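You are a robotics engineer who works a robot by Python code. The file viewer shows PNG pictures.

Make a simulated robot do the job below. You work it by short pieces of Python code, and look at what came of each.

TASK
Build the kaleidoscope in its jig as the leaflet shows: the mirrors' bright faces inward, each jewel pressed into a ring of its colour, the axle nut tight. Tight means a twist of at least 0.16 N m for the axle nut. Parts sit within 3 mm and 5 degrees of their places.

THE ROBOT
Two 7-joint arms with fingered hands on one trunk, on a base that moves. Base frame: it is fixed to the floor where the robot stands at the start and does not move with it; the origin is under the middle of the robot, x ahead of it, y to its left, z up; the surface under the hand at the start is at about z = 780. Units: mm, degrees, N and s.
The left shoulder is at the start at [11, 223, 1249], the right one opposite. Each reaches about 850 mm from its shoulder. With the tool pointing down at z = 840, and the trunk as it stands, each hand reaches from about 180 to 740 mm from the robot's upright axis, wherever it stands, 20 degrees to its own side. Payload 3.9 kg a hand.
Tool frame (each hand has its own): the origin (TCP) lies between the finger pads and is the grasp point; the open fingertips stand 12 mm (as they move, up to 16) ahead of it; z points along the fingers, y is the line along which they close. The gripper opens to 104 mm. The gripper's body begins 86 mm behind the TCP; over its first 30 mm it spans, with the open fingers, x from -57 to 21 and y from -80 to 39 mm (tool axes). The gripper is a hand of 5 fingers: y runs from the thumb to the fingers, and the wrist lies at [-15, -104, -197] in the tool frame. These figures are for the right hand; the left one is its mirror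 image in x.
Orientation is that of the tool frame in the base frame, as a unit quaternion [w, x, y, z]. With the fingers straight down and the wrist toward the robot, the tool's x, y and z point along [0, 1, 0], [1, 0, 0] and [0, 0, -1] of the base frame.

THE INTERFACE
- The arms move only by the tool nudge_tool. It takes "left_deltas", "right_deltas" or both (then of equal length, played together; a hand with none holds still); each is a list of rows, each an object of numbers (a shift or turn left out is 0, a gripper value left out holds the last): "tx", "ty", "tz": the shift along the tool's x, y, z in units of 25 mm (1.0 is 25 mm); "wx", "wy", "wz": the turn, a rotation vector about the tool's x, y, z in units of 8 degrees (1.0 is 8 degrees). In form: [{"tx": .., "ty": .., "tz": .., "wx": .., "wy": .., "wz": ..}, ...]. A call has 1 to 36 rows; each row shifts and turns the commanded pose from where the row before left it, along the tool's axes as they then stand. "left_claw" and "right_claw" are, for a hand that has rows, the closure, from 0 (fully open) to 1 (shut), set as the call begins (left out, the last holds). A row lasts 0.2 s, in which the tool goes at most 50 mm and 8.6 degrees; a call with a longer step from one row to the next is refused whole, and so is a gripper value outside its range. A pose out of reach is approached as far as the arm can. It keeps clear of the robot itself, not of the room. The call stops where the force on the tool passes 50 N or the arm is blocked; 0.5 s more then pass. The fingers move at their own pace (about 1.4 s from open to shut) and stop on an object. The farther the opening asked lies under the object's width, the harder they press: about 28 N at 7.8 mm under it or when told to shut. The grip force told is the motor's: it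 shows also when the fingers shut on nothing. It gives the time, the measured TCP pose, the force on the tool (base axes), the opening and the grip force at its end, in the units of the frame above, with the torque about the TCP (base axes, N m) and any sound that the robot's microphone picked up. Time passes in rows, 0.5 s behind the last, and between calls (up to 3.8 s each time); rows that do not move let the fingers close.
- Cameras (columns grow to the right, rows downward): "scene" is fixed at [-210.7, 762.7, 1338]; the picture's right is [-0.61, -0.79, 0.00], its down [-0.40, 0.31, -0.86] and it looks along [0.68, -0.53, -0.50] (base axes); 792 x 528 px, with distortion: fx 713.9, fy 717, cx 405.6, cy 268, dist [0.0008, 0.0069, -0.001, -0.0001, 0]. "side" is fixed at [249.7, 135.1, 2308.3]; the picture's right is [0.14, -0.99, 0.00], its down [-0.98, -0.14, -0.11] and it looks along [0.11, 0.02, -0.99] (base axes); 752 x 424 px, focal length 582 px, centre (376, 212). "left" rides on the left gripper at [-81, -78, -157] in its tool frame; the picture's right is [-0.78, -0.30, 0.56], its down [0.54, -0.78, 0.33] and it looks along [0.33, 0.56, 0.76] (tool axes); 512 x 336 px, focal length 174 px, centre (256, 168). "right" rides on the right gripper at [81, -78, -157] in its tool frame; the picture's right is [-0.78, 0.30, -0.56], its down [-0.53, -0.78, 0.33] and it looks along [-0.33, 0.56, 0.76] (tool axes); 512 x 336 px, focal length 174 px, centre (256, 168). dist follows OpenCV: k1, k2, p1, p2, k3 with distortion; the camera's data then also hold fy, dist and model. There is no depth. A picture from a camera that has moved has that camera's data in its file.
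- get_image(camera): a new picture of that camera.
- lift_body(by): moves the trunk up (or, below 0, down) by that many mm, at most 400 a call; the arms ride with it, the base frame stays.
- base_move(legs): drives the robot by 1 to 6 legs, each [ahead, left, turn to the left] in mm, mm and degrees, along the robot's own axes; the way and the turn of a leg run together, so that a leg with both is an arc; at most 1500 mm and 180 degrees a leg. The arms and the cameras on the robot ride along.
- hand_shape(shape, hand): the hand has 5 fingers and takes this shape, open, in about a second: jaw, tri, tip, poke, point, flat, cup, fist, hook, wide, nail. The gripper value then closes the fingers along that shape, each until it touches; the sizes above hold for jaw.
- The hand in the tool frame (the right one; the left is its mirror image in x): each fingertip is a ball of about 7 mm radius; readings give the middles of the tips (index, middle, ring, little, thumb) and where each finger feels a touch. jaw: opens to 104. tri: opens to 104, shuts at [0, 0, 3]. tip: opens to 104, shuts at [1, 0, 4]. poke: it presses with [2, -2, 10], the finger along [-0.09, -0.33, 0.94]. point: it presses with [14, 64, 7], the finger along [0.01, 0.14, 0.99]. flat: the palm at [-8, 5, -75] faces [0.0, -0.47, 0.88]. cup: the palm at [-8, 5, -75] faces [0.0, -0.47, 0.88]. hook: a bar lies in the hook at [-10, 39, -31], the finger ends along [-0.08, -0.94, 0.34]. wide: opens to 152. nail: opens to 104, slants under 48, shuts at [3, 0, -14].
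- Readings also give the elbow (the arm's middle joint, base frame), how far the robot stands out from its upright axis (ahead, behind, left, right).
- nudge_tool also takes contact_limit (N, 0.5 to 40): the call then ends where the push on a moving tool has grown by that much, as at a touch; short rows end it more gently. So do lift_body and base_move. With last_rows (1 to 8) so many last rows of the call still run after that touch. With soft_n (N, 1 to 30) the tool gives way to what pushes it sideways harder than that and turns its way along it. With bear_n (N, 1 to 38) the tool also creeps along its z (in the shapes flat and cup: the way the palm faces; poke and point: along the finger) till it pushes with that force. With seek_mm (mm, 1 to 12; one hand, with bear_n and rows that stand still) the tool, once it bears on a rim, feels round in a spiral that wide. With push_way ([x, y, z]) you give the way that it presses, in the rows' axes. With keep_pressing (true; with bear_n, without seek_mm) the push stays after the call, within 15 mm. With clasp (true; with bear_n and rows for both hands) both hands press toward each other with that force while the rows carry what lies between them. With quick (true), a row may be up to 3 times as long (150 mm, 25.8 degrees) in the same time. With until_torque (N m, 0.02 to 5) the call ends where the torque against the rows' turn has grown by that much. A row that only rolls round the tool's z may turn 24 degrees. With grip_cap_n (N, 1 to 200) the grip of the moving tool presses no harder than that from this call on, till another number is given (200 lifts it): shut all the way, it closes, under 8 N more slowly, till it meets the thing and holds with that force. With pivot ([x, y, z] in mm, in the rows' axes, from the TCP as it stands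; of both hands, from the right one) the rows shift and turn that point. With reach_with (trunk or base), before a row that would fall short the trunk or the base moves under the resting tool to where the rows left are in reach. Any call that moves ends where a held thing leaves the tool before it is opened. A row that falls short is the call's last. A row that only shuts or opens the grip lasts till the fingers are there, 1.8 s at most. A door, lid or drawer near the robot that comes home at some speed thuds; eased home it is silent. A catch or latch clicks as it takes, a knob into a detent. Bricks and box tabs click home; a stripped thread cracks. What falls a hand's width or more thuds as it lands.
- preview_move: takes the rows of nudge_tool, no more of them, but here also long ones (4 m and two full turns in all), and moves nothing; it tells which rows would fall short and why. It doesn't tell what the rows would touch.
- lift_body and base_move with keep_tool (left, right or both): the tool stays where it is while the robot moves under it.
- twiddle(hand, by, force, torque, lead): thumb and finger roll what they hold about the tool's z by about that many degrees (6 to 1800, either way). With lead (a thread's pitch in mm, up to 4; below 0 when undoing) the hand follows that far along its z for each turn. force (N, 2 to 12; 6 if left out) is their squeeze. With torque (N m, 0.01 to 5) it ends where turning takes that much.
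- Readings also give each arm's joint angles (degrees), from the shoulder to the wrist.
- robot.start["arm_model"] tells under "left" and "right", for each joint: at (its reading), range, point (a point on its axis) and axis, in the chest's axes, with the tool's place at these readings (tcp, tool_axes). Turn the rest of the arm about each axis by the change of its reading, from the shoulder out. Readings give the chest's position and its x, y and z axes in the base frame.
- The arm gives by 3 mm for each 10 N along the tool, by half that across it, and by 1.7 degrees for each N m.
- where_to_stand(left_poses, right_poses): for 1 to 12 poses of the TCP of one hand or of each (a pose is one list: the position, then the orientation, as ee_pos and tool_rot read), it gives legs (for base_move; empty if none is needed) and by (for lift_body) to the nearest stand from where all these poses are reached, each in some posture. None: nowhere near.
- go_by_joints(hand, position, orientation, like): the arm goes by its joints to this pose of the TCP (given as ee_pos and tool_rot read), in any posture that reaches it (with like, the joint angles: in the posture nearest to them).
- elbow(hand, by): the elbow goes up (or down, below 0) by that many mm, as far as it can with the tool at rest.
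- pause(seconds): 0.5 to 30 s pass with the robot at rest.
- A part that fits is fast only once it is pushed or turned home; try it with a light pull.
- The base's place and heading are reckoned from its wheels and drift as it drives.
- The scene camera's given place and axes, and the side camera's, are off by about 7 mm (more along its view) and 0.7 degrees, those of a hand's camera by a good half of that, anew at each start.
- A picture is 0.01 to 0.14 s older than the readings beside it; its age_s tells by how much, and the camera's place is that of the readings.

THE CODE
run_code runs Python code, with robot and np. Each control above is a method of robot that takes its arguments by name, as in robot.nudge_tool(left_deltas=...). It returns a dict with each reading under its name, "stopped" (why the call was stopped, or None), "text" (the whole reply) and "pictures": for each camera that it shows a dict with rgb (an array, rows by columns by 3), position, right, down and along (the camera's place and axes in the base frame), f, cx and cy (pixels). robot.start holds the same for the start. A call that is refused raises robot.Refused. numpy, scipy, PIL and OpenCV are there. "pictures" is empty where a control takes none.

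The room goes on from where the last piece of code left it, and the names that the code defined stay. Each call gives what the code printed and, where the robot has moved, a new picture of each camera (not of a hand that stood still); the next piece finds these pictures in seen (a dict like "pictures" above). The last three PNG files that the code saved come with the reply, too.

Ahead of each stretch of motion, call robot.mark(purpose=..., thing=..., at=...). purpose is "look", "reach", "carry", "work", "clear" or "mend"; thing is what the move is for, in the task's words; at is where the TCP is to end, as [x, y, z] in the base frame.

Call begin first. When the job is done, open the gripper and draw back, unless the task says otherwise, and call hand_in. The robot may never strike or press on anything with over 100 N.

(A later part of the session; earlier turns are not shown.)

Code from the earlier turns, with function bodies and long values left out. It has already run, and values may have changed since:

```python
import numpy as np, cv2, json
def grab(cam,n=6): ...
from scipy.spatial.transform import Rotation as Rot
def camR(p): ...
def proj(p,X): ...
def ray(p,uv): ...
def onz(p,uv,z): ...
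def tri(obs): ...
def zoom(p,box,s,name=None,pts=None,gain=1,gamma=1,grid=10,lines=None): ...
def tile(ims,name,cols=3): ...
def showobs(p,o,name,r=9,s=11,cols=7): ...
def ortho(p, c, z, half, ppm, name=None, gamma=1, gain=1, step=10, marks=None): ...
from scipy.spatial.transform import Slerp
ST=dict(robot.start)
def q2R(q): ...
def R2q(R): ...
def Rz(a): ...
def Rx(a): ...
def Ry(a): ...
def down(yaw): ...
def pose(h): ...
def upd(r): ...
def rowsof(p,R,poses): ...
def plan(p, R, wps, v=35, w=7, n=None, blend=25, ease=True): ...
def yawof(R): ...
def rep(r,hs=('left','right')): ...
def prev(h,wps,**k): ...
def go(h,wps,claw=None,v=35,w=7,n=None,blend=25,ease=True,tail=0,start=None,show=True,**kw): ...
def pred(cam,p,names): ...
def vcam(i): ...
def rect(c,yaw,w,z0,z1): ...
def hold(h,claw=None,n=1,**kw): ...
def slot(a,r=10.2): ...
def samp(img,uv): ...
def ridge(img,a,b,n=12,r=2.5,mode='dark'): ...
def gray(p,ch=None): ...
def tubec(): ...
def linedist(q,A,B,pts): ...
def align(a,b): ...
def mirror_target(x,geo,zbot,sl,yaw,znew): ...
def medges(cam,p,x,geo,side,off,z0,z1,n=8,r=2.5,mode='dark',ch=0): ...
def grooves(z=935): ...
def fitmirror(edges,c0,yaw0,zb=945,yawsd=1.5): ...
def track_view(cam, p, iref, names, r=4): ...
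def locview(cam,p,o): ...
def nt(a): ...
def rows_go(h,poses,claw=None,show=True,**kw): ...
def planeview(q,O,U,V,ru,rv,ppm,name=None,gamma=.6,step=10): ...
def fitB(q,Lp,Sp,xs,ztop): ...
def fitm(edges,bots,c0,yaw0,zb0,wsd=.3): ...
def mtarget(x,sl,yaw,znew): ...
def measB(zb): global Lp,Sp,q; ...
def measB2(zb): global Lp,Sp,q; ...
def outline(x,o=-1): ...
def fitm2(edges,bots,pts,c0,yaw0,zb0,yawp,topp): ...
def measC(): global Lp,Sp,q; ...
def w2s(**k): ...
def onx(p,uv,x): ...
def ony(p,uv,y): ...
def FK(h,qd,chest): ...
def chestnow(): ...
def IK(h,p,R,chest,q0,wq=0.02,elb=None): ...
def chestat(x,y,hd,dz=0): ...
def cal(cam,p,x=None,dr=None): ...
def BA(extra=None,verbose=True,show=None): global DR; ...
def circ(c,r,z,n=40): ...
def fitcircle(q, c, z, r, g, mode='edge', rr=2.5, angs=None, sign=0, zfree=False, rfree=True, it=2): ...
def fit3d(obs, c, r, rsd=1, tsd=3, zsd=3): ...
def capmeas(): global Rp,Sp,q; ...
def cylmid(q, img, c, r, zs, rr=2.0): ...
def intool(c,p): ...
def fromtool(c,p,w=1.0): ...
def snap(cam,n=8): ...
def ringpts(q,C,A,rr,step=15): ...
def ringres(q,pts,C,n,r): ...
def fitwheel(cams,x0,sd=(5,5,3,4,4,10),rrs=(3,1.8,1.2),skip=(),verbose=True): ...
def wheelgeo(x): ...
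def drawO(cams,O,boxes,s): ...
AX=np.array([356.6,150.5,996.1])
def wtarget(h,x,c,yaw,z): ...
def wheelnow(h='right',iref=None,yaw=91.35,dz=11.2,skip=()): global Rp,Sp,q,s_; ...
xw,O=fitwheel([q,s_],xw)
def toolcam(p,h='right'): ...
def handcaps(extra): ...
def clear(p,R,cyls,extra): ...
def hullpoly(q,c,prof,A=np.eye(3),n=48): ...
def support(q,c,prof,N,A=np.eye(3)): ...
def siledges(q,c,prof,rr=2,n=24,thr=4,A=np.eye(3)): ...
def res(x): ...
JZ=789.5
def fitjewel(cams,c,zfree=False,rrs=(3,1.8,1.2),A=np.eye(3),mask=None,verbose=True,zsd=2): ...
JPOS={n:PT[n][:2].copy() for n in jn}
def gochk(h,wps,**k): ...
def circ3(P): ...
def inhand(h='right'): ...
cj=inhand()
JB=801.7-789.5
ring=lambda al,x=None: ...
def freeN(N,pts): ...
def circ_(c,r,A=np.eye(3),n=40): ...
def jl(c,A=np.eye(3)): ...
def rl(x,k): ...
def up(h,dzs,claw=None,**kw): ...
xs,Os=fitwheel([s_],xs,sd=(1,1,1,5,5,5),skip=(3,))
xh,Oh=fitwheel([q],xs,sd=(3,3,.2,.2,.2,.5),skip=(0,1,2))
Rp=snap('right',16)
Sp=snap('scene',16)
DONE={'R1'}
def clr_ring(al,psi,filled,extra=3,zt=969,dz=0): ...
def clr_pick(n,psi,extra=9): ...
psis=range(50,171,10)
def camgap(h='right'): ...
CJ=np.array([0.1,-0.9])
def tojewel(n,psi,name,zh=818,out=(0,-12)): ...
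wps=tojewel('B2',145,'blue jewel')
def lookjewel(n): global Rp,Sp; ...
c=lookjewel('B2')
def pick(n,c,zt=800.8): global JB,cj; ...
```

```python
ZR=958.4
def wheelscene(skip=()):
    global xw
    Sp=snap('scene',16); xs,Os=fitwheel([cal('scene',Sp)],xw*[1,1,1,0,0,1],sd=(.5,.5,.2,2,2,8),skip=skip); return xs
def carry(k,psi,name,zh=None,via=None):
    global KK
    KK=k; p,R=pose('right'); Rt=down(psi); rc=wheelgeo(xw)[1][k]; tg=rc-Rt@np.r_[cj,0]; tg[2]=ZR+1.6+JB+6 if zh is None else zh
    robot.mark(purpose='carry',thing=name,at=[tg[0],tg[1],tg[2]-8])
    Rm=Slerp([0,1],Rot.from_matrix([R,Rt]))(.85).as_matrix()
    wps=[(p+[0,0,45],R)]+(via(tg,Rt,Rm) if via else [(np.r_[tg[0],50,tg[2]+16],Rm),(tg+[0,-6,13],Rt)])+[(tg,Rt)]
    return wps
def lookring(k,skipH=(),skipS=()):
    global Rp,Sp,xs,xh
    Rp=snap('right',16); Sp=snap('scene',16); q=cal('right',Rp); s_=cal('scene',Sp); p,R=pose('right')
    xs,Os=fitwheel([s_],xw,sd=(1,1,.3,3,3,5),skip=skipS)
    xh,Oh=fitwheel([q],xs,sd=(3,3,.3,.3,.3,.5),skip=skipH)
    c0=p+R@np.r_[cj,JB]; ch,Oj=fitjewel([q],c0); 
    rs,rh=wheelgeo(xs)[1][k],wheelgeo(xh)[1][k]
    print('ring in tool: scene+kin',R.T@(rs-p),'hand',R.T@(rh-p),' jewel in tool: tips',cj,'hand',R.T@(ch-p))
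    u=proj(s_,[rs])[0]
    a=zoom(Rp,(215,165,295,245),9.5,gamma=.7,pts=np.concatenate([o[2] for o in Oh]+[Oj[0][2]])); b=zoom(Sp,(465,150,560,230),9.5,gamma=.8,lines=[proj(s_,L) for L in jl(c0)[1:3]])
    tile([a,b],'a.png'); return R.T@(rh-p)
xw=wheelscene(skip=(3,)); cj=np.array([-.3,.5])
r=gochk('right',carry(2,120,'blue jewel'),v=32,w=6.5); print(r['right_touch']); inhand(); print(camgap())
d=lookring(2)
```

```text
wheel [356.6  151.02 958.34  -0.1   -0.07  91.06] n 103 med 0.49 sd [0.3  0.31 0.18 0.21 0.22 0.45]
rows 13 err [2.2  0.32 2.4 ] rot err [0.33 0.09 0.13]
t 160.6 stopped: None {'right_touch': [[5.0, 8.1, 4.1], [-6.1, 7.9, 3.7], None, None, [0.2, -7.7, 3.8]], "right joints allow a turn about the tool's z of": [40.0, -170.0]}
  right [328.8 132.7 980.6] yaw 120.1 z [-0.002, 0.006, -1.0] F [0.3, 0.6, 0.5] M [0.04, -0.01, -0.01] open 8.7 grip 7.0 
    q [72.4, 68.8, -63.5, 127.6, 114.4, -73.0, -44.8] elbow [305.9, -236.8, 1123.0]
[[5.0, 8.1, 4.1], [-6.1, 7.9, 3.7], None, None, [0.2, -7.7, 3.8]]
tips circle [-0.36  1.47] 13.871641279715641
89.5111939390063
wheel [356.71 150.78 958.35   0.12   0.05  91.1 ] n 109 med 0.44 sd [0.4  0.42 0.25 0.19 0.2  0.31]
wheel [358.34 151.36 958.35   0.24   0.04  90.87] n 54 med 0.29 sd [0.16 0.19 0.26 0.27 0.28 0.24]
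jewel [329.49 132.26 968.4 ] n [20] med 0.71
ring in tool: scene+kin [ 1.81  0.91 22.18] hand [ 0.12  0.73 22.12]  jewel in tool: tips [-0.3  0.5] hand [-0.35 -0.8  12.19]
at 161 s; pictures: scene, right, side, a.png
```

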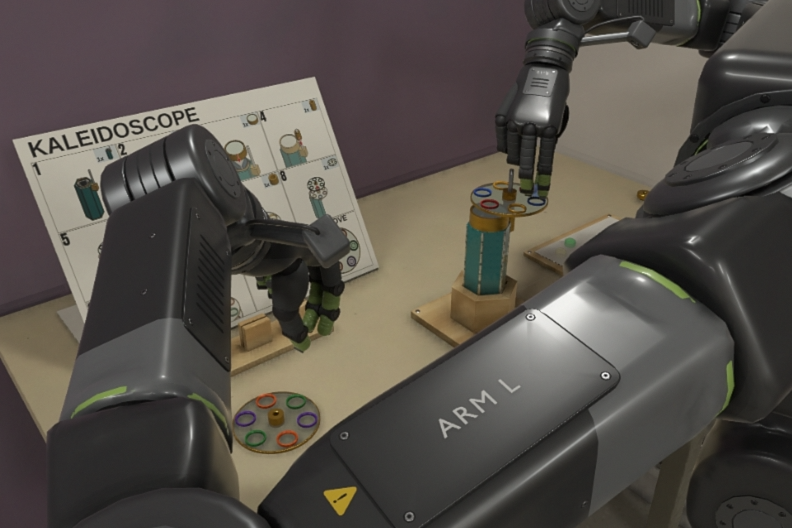

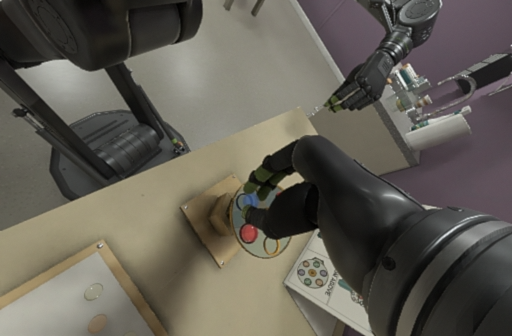

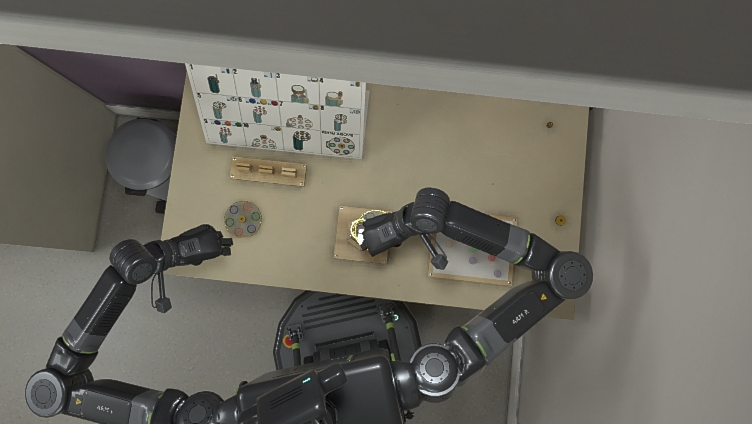

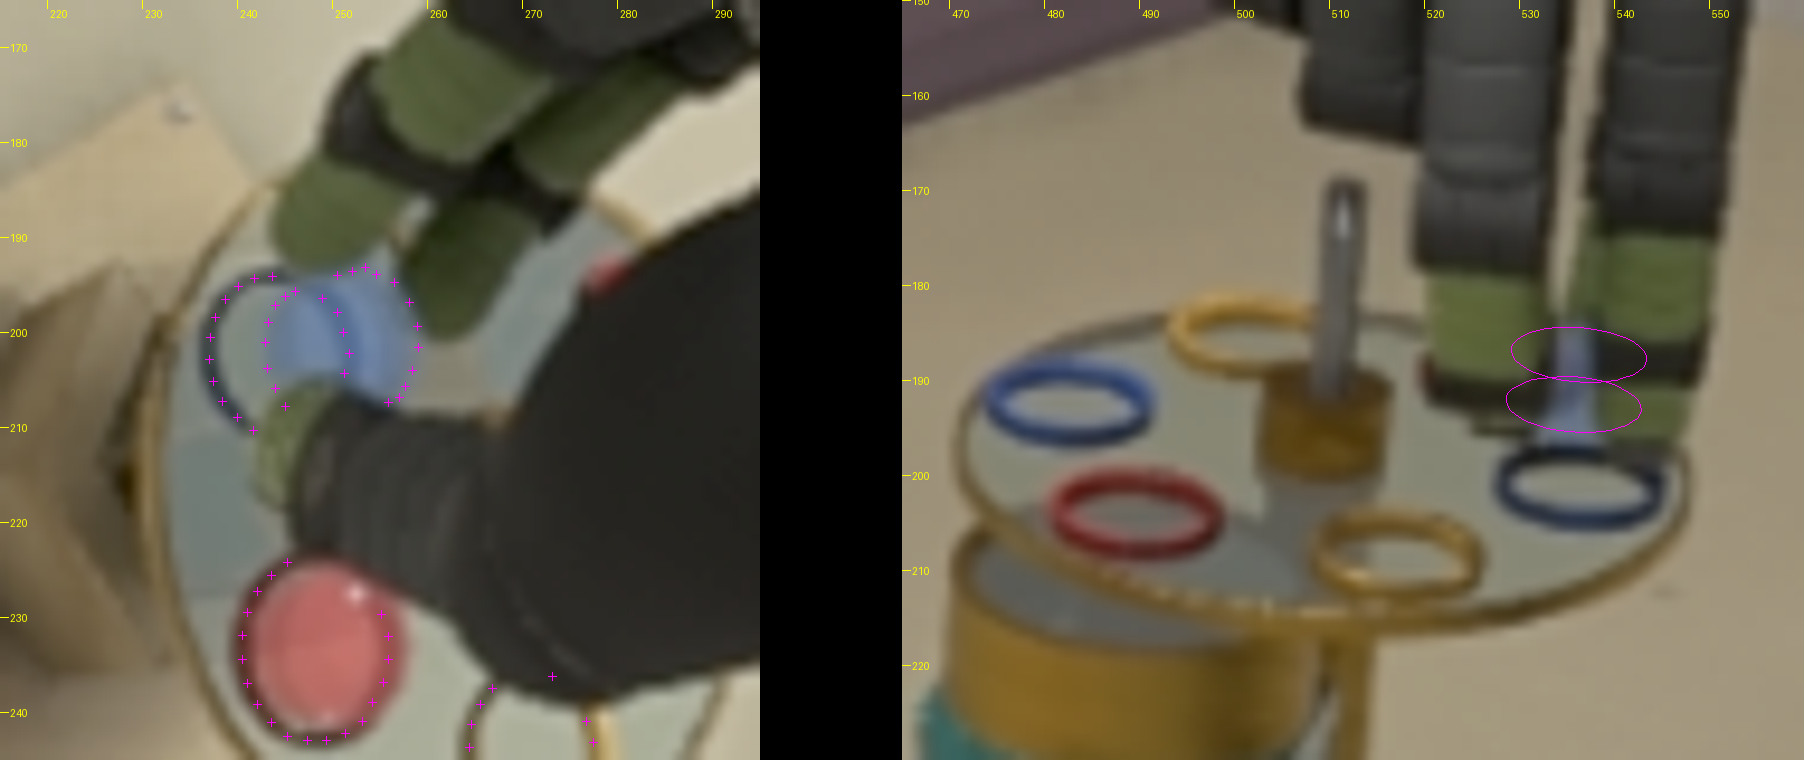

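```python
def lower(k,d,zc=None,lim=2.5,skipS=()):
    global Rp,Sp,xs,xh
    p,R=pose('right'); T=(p+R@np.r_[d,0])[:2]; zc=ZR+1.6+JB+1.5 if zc is None else zc
    zs=[(p[2]+zc)/2,zc,zc-2,zc-4,zc-6,zc-8]
    r=rows_go('right',[(np.r_[T,z],R) for z in zs],show=False,contact_limit=lim); print(r['t'],r['stopped'],pose('right')[0],'want',T,'F',r['right_wrist_force'],r.get('right_touch'),r.get('heard'))
    return lookin(k,skipS)
def lookin(k,skipS=()):
    global Rp,Sp,xs,xh
    Rp=snap('right',16); Sp=snap('scene',16); q=cal('right',Rp); s_=cal('scene',Sp); p,R=pose('right')
    t=nt(xw[5]+60*k)[0]*4.5
    xs,Os=fitwheel([s_],xw+[0,0,.5,t[0],t[1],0],sd=(1,1,.5,3,3,5),skip=(k,)+tuple(skipS))
    xh,Oh=fitwheel([q],xs,sd=(3,3,.3,.3,.3,.5))
    rs,rh=wheelgeo(xs)[1][k],wheelgeo(xh)[1][k]
    print('ring in tool: scene+kin',R.T@(rs-p),'hand',R.T@(rh-p),'jewel',cj,JB)
    tile([zoom(Rp,(220,170,290,240),11,gamma=.7),zoom(Sp,(465,150,560,230),9.5,gamma=.8)],'a.png')
lower(2,[1.3,.6])
```

```text
162.4 stopped in row 6 (right hand): the force on the tool changed by as much as was asked; the commanded pose now lies on the row's line, as far along as the tool got [325.3 131.9 969.9] want [327.37 132.57] F [0.4, 0.1, 0.6] [[4.9, 7.2, 4.5], [-6.2, 7.8, 4.9], None, None, [0.1, -7.8, 4.1]] None
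wheel [356.4  150.68 958.93  -3.93  -1.29  88.62] n 87 med 0.67 sd [0.57 0.59 0.37 0.23 0.34 0.33]
wheel [356.84 150.04 958.96  -3.81  -1.25  88.56] n 44 med 0.30 sd [0.17 0.19 0.28 0.3  0.29 0.24]
ring in tool: scene+kin [-1.4   1.46 13.47] hand [-1.46  0.72 13.35] jewel [-0.3  0.5] 12.200000000000045
at 162 s; pictures: scene, right, side, a.png
```

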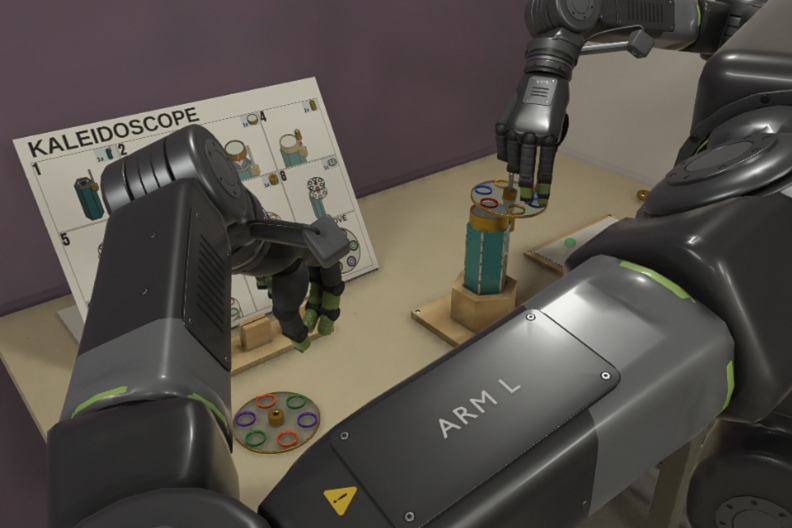

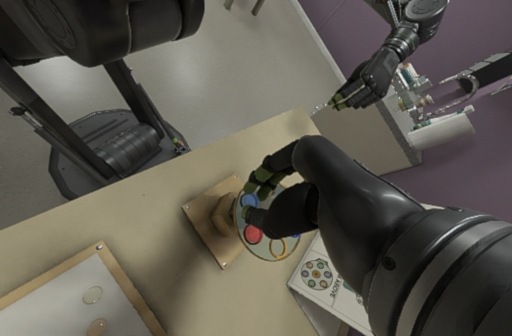

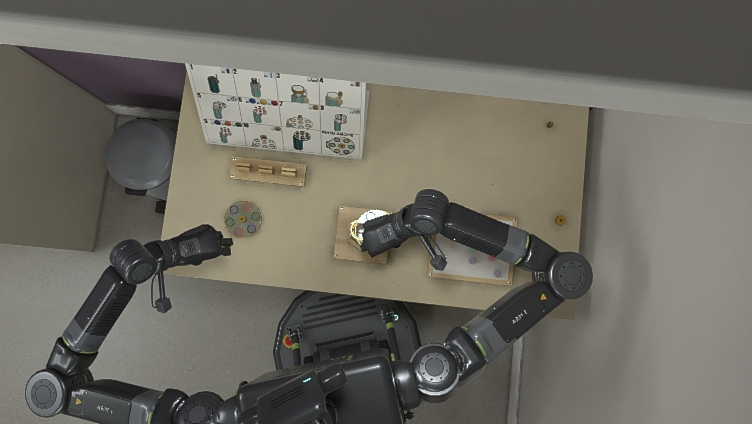

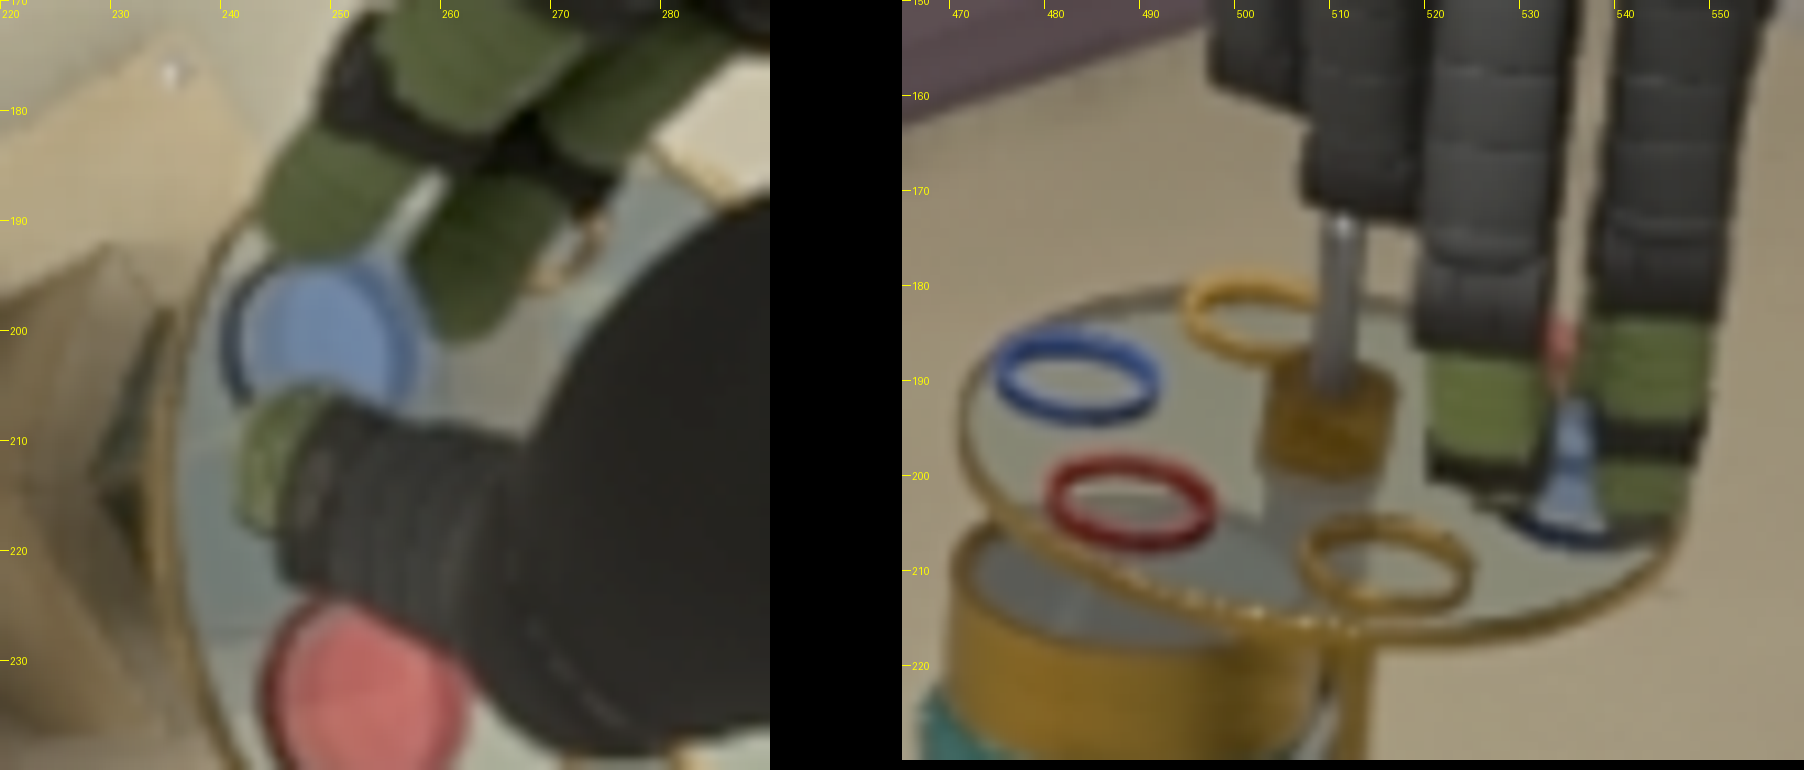

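```python
def letgo(k,zto=None,skipS=()):
    global Rp,Sp,xs,xh,xw
    p,R=pose('right'); dz=(ZR+24.5 if zto is None else zto)-p[2]
    up('right',[0,dz*.2,dz*.4,dz*.4],claw=.86)
    Rp=snap('right',16); Sp=snap('scene',16); q=cal('right',Rp); s_=cal('scene',Sp); p,R=pose('right')
    x0=xs.copy(); x0[2:5]=[ZR,0,0]
    xs,Os=fitwheel([s_],x0,sd=(1,1,.3,3,3,5),skip=(k,)+tuple(skipS)); xh,Oh=fitwheel([q],xs,sd=(3,3,.3,.3,.3,.5))
    rs,rh=wheelgeo(xs)[1][k],wheelgeo(xh)[1][k]
    print('ring in tool: scene+kin',R.T@(rs-p),'hand',R.T@(rh-p))
    tile([zoom(Rp,(220,170,290,240),11,gamma=.7),zoom(Sp,(465,150,560,230),9.5,gamma=.8)],'a.png')
    return (R.T@(rs-p)+R.T@(rh-p))[:2]/2
d=letgo(2)
```

```text
t 164.1 None [326.7 131.  981.8] F [0.8, -0.1, -0.1] open 13.8 touch None heard None
wheel [356.61 150.78 958.4    0.15  -0.41  89.54] n 82 med 0.59 sd [0.44 0.43 0.26 0.25 0.28 0.39]
wheel [357.98 149.1  958.37   0.23  -0.32  89.42] n 55 med 0.31 sd [0.18 0.2  0.27 0.26 0.32 0.25]
ring in tool: scene+kin [-0.76  2.32 23.46] hand [-1.1   0.25 23.4 ]
at 164 s; pictures: scene, right, side, a.png
```

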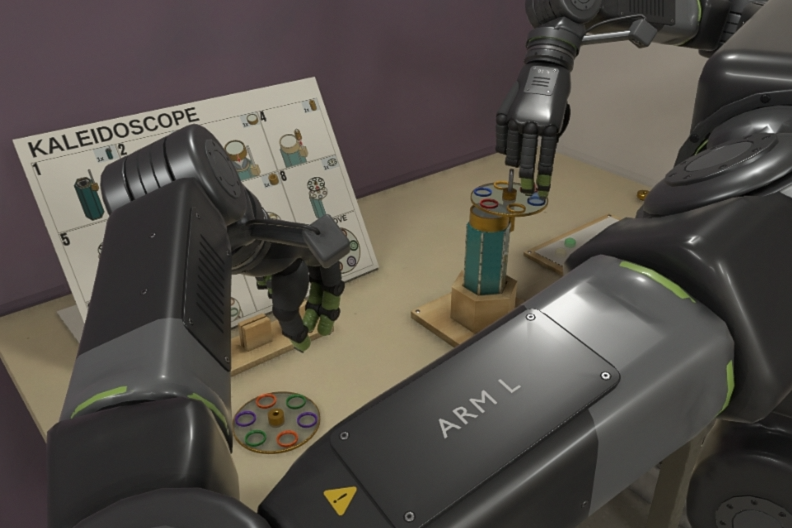

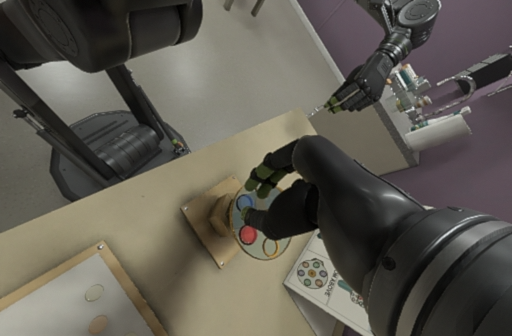

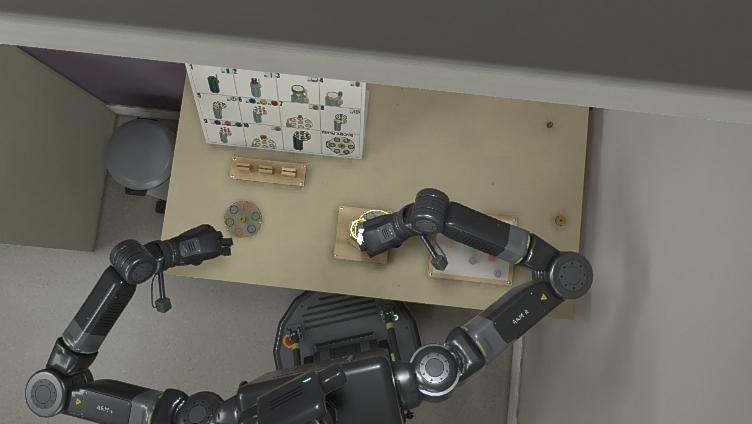

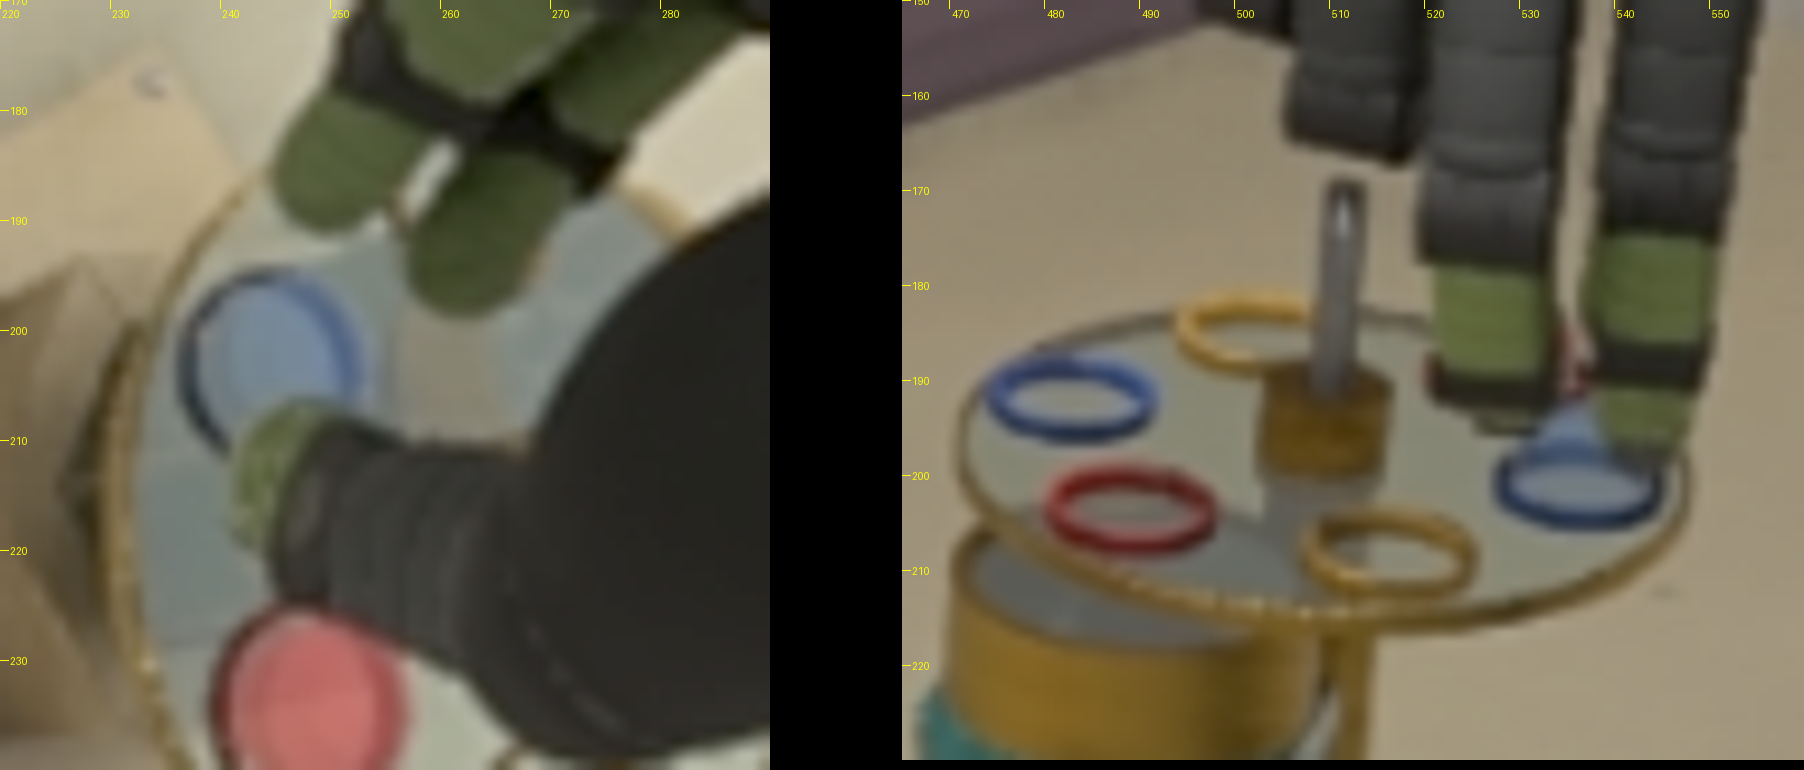

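```python
def press(d,name,n=11,F=12):
    p,R=pose('right'); robot.mark(purpose='work',thing=name,at=[p[0],p[1],p[2]-9])
    s=np.array(d)-[-.7,0]; rows=[{'tx':float(s[0]/25),'ty':float(s[1]/25)}]+[{} for i in range(n-1)]
    r=upd(robot.nudge_tool(right_deltas=rows,right_claw=1.0,grip_cap_n=12,bear_n=F))
    print(r['t'],r['stopped'],pose('right')[0],'F',r['right_wrist_force'],r.get('right_touch'),r['right_fingertips'],'HEARD',r.get('heard'))
    Rp=snap('right',8); Sp=snap('scene',8)
    tile([zoom(Rp,(220,170,290,240),11,gamma=.7),zoom(Sp,(465,150,560,230),9.5,gamma=.8)],'a.png'); return r
r=press(d,'blue jewel')
```

```text
166.5 None [325.8 133.6 974. ] F [-0.8, -1.5, 12.2] [None, [-4.2, -0.3, 5.4], None, None, [0.7, -3.3, 9.0]] [[7.6, 3.1, 3.8], [-9.4, 2.6, 1.8], [-25.0, -6.0, -60.5], [-37.0, -7.2, -67.4], [-0.3, -4.2, 2.4]] HEARD snap
at 167 s; pictures: scene, right, side, a.png
```

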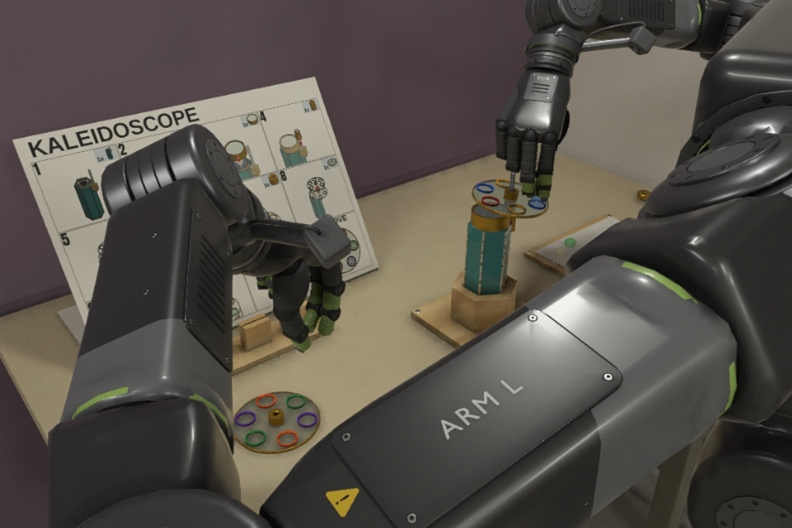

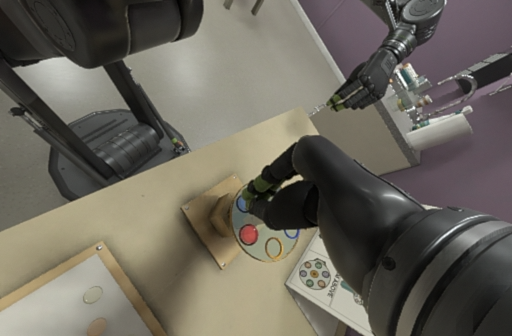

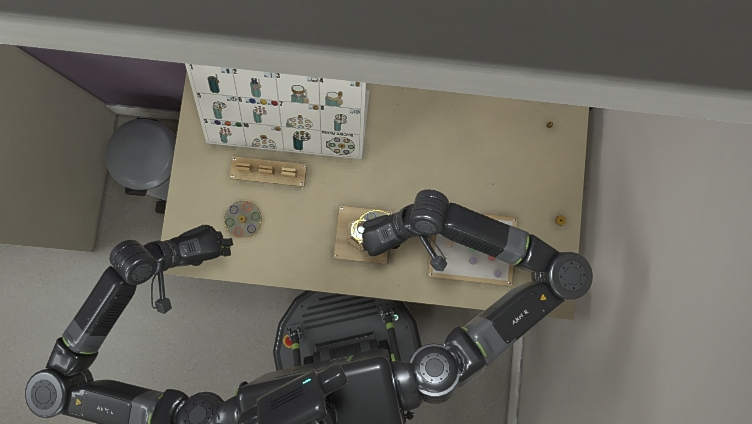

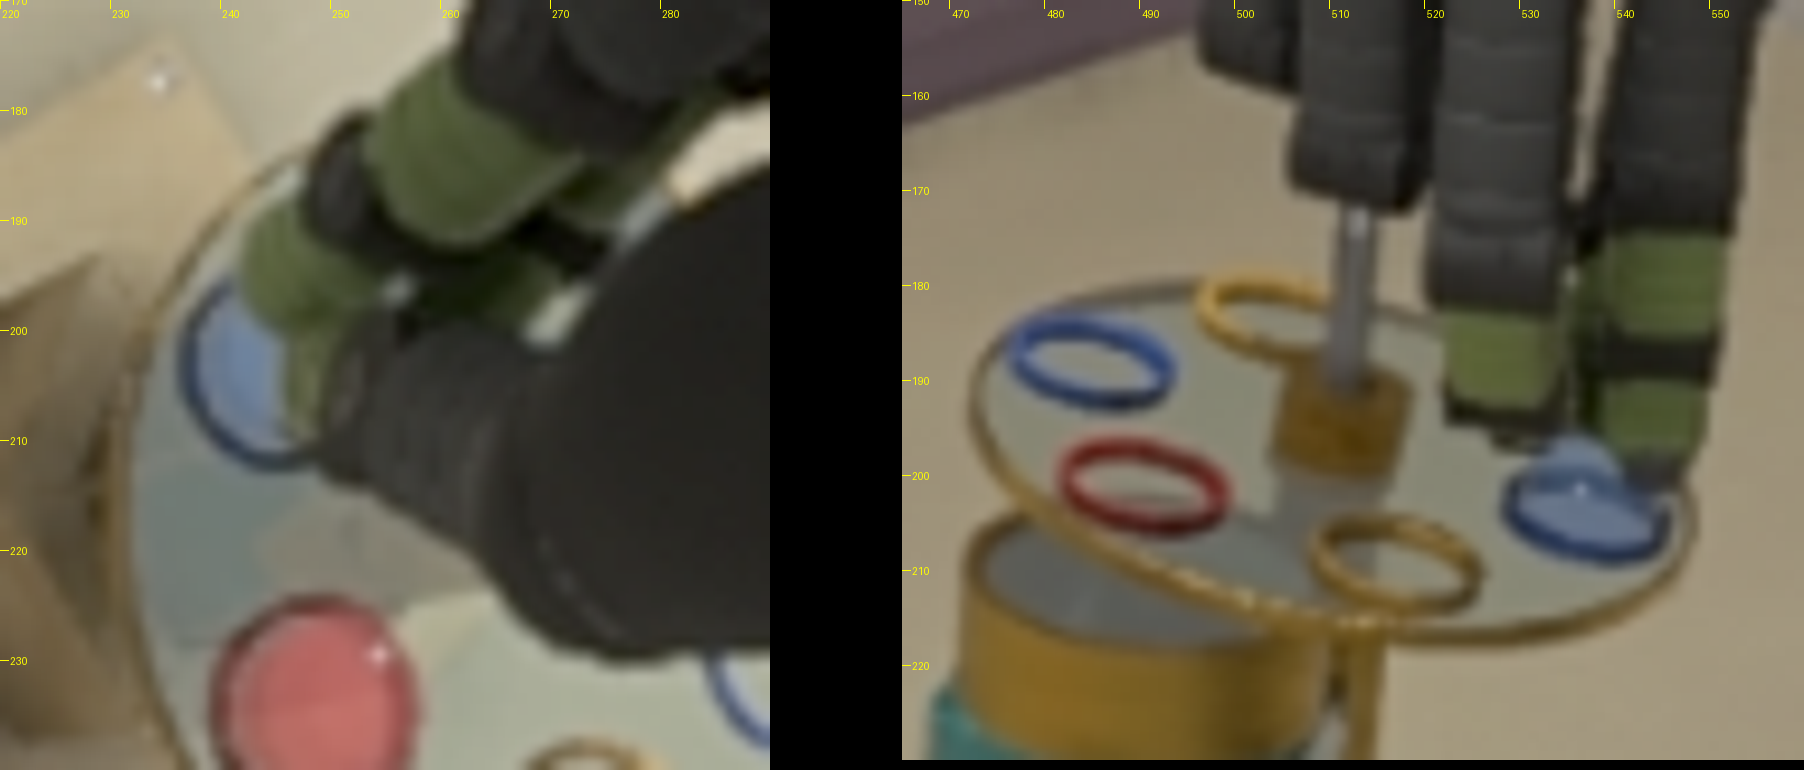

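```python
r=gochk('right',tojewel('Y2',115,'yellow jewel',zh=821),claw=.81,v=34,w=6.5)
c=lookjewel('Y2'); xw=wheelscene(skip=(2,3))
```

```text
rows 12 err [-1.73 -2.8  -5.4 ] rot err [-0.05  0.22 -0.4 ]
t 169.8 stopped: None {"right joints allow a turn about the tool's z of": [40.0, -150.0]}
  right [324.  -32.8 815.6] yaw 114.6 z [-0.004, -0.001, -1.0] F [0.5, -0.1, 0.3] M [0.03, -0.01, 0.0] open 16.4 grip 0.1 
    q [48.5, 93.1, -77.8, 119.0, 118.6, -52.7, -89.2] elbow [196.4, -308.3, 1164.5]
jewel [326.63 -30.84 789.5 ] n [20] med 0.42
map [326.02 -30.85] in tool [-3.31  0.66 26.09] map in tool [-2.75  0.91 26.09]
wheel [356.45 151.21 958.16  -0.47  -0.76  88.02] n 80 med 0.41 sd [0.4  0.41 0.28 0.22 0.27 0.34]
at 170 s; pictures: scene, right, side, a.png
```

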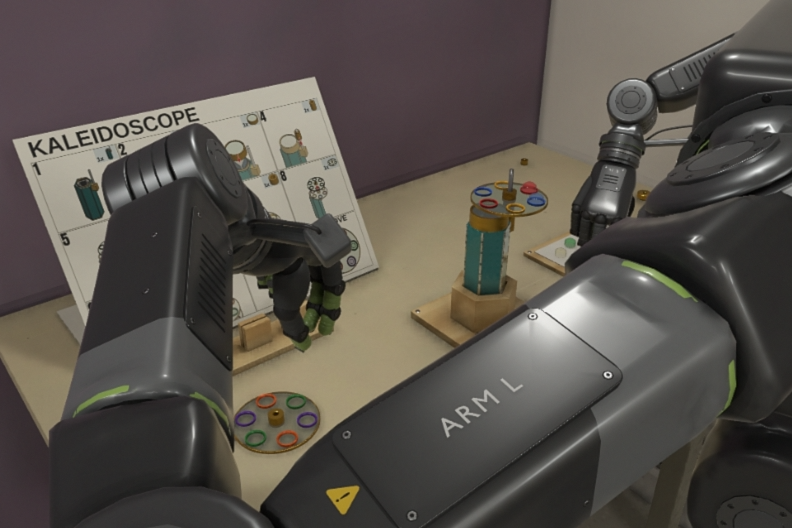

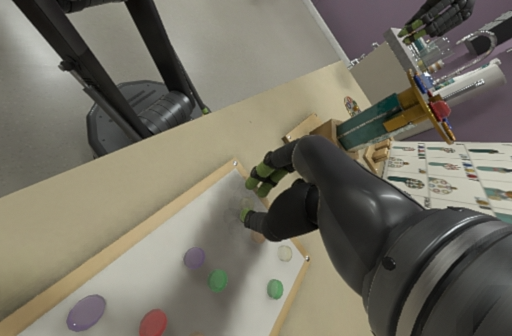

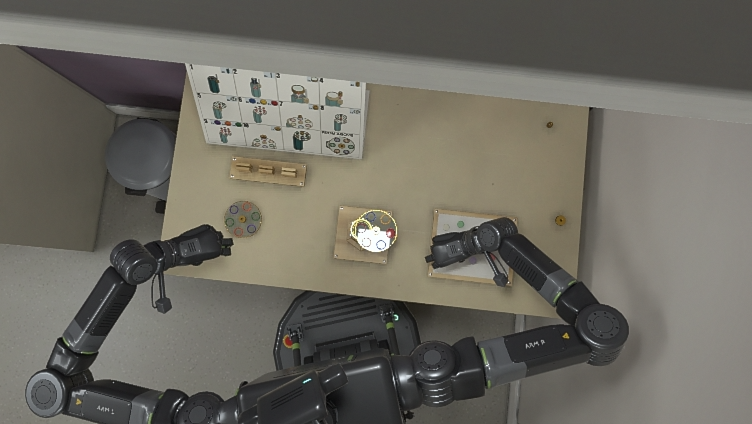

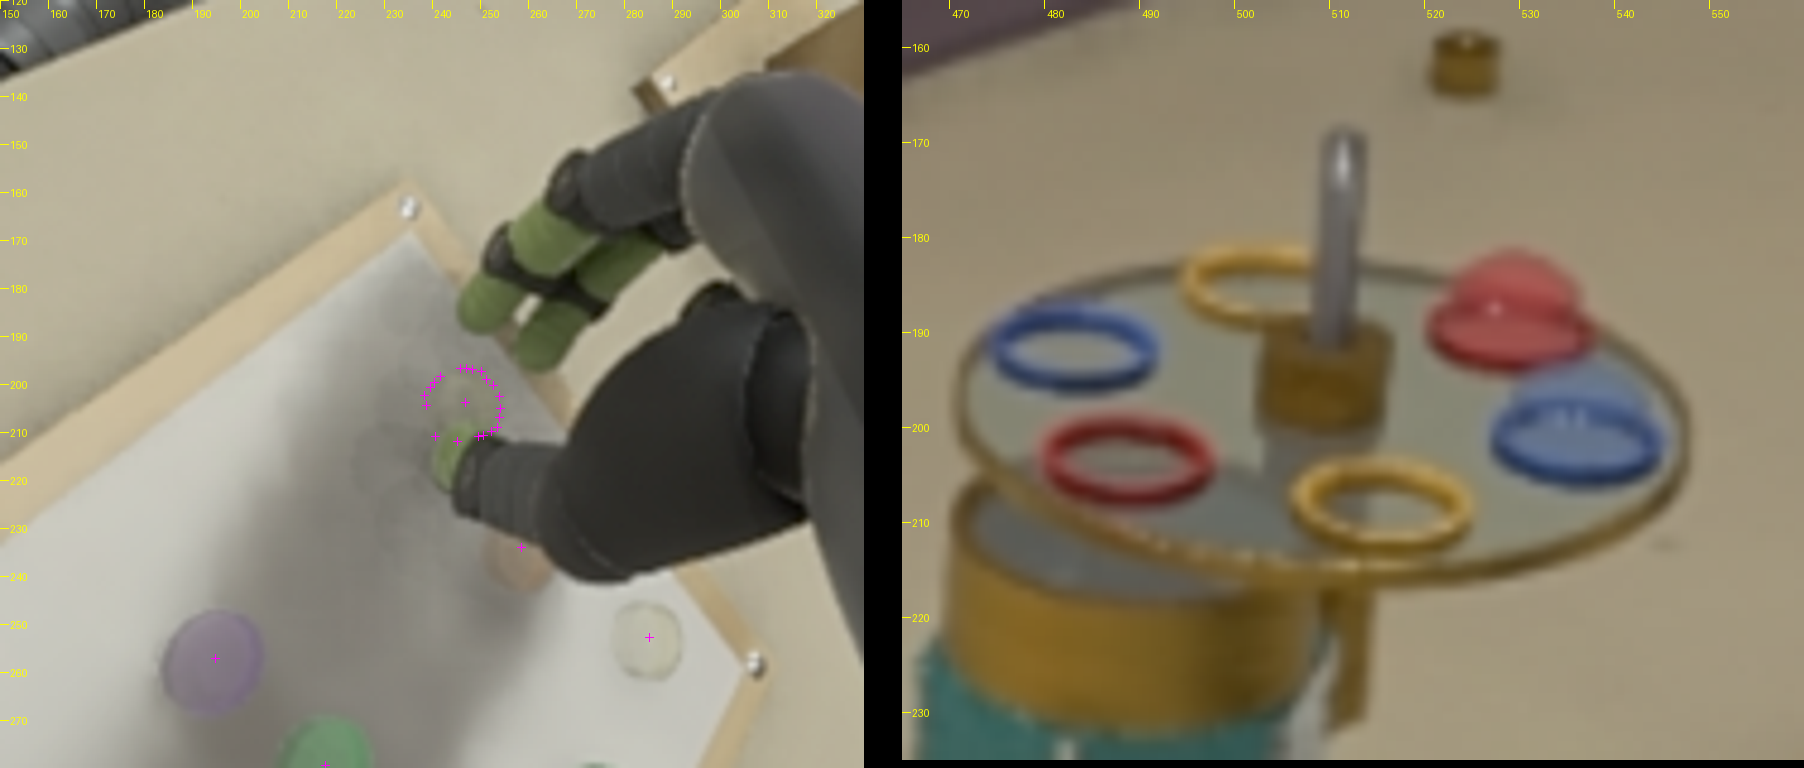

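```python
r=pick('Y2',(c+np.r_[JPOS['Y2'],JZ])/2)
```

```text
171.5 stopped in row 4 (right hand): the force on the tool changed by as much as was asked; the commanded pose now lies on the row's line, as far along as the tool got [326.5 -28.  802.4] want [326.04 -29.99] F [-0.3, -0.1, 1.2]
t 172.5 stopped: None {'left_mean force': [-0.18, 0.29, -0.01], 'right_mean force': [0.05, -0.21, 0.44], 'right_touch': [[6.3, 8.0, 4.7], [-5.3, 6.1, 3.9], None, None, [1.2, -9.0, 4.6]], "right joints allow a turn about the tool's z of": [40.0, -150.0]}
  right [326.6 -28.4 802.7] yaw 114.6 z [-0.002, -0.0, -1.0] F [-0.4, -0.2, 1.3] M [-0.02, 0.0, 0.02] open 8.9 grip 5.4 
    q [47.5, 91.1, -78.4, 117.5, 117.6, -51.4, -89.5] elbow [208.4, -307.0, 1157.5]
  tips [[8.7, 11.8, 5.5], [-10.0, 10.2, 4.1], [-24.5, -6.4, -57.7], [-35.9, -8.3, -64.3], [-0.2, -13.8, 3.1]]
tips circle [0.26 0.39] 14.195236815866153
JB 13.200000000000045
jewel [326.98 -29.19 789.5 ] n [15] med 0.22
in tool [-0.04 -0.88 13.2 ]
at 172 s; pictures: scene, right, side, a.png
```

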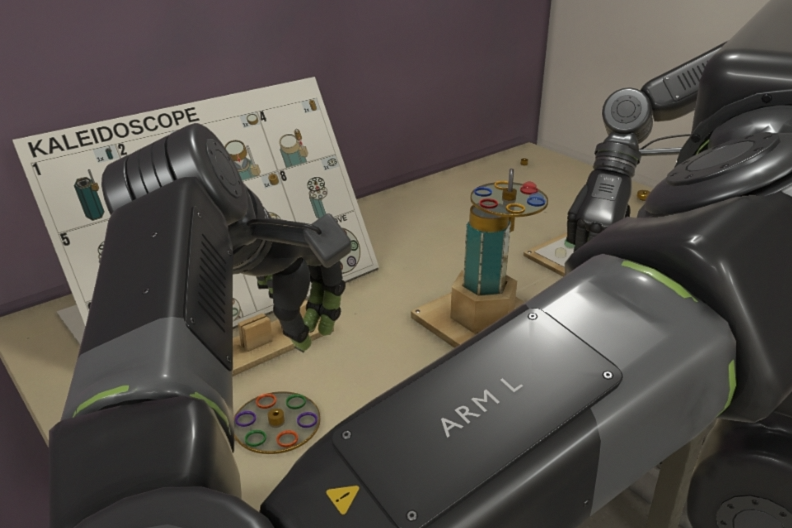

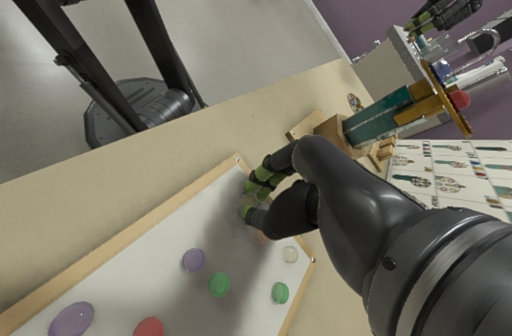

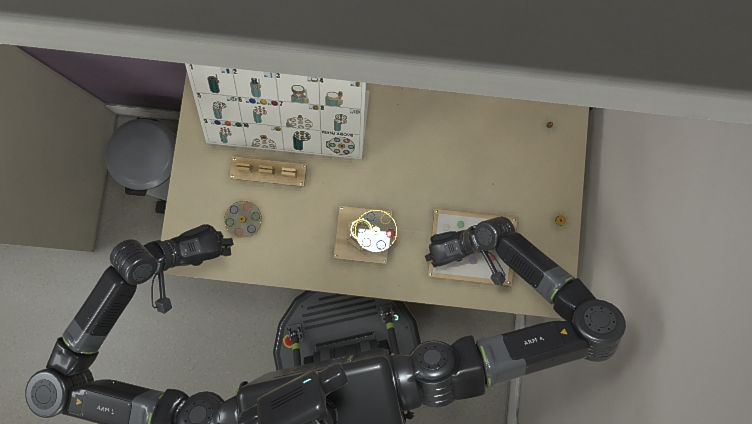

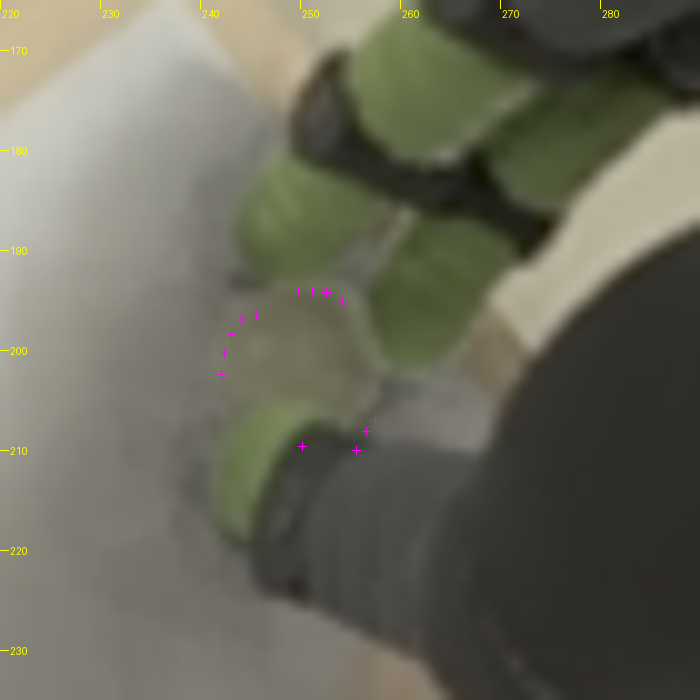

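```python
FILLED=[3,2]; DZ=0
def obst():
    return [(xw[:2],3,996.1),(xw[:2],9,966.7+DZ)]+[(wheelgeo(xw)[1][k][:2],8.8,967.5+DZ) for k in FILLED]
def pathclear(wps,extra=0,start=None):
    p,R=pose('right') if start is None else start; ps=plan(p,R,wps,n=80); cl=[min(clear(a,b,obst(),extra),clear(a,b,[(xw[:2],50,960+DZ)],extra)+(99 if a[2]>965+DZ else 0)) for a,b in ps]; i=int(np.argmin(cl)); print('min clearance %.1f at'%cl[i],ps[i][0]); return cl[i]
cj=np.array([.3,0.]); JB=12.6
wps=carry(1,120,'yellow jewel',via=lambda tg,Rt,Rm:[(np.r_[tg[0]-12,70,tg[2]+18],Rm),(tg+[-6,-4,16],Rt)])
assert pathclear(wps)>5
r=gochk('right',wps,v=32,w=6.5); print(r['right_touch']); inhand()
d=lookring(1,skipS=(2,3))
```

```text
min clearance 5.3 at [327.02 169.89 978.6 ]
rows 13 err [-0.92  0.81 -0.6 ] rot err [0.08 0.14 0.02]
t 176.0 stopped: None {'right_touch': [[6.5, 7.3, 5.2], [-5.3, 5.7, 5.1], None, None, [-0.2, -8.1, 4.5]], "right joints allow a turn about the tool's z of": [40.0, -170.0]}
  right [326.1 170.7 978. ] yaw 120.0 z [-0.002, 0.001, -1.0] F [-0.3, 0.3, -0.6] M [-0.02, 0.0, -0.03] open 8.7 grip 7.0 
    q [69.5, 59.7, -60.0, 126.1, 108.5, -74.6, -37.3] elbow [334.4, -202.8, 1103.1]
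[[6.5, 7.3, 5.2], [-5.3, 5.7, 5.1], None, None, [-0.2, -8.1, 4.5]]
tips circle [0.14 0.06] 13.860038776124433
wheel [357.76 149.79 958.25  -0.44   0.44  89.1 ] n 67 med 0.72 sd [0.64 0.65 0.34 0.43 0.39 0.44]
wheel [356.72 149.91 958.7   -0.2   -0.5   88.  ] n 109 med 0.34 sd [0.14 0.16 0.34 0.29 0.35 0.13]
jewel [325.57 168.54 965.4 ] n [19] med 1.45
ring in tool: scene+kin [ 0.03 -3.4  20.11] hand [ 0.29 -2.46 19.23]  jewel in tool: tips [0.3 0. ] hand [ 1.52 -1.64 12.6 ]
at 176 s; pictures: scene, right, side, a.png
```

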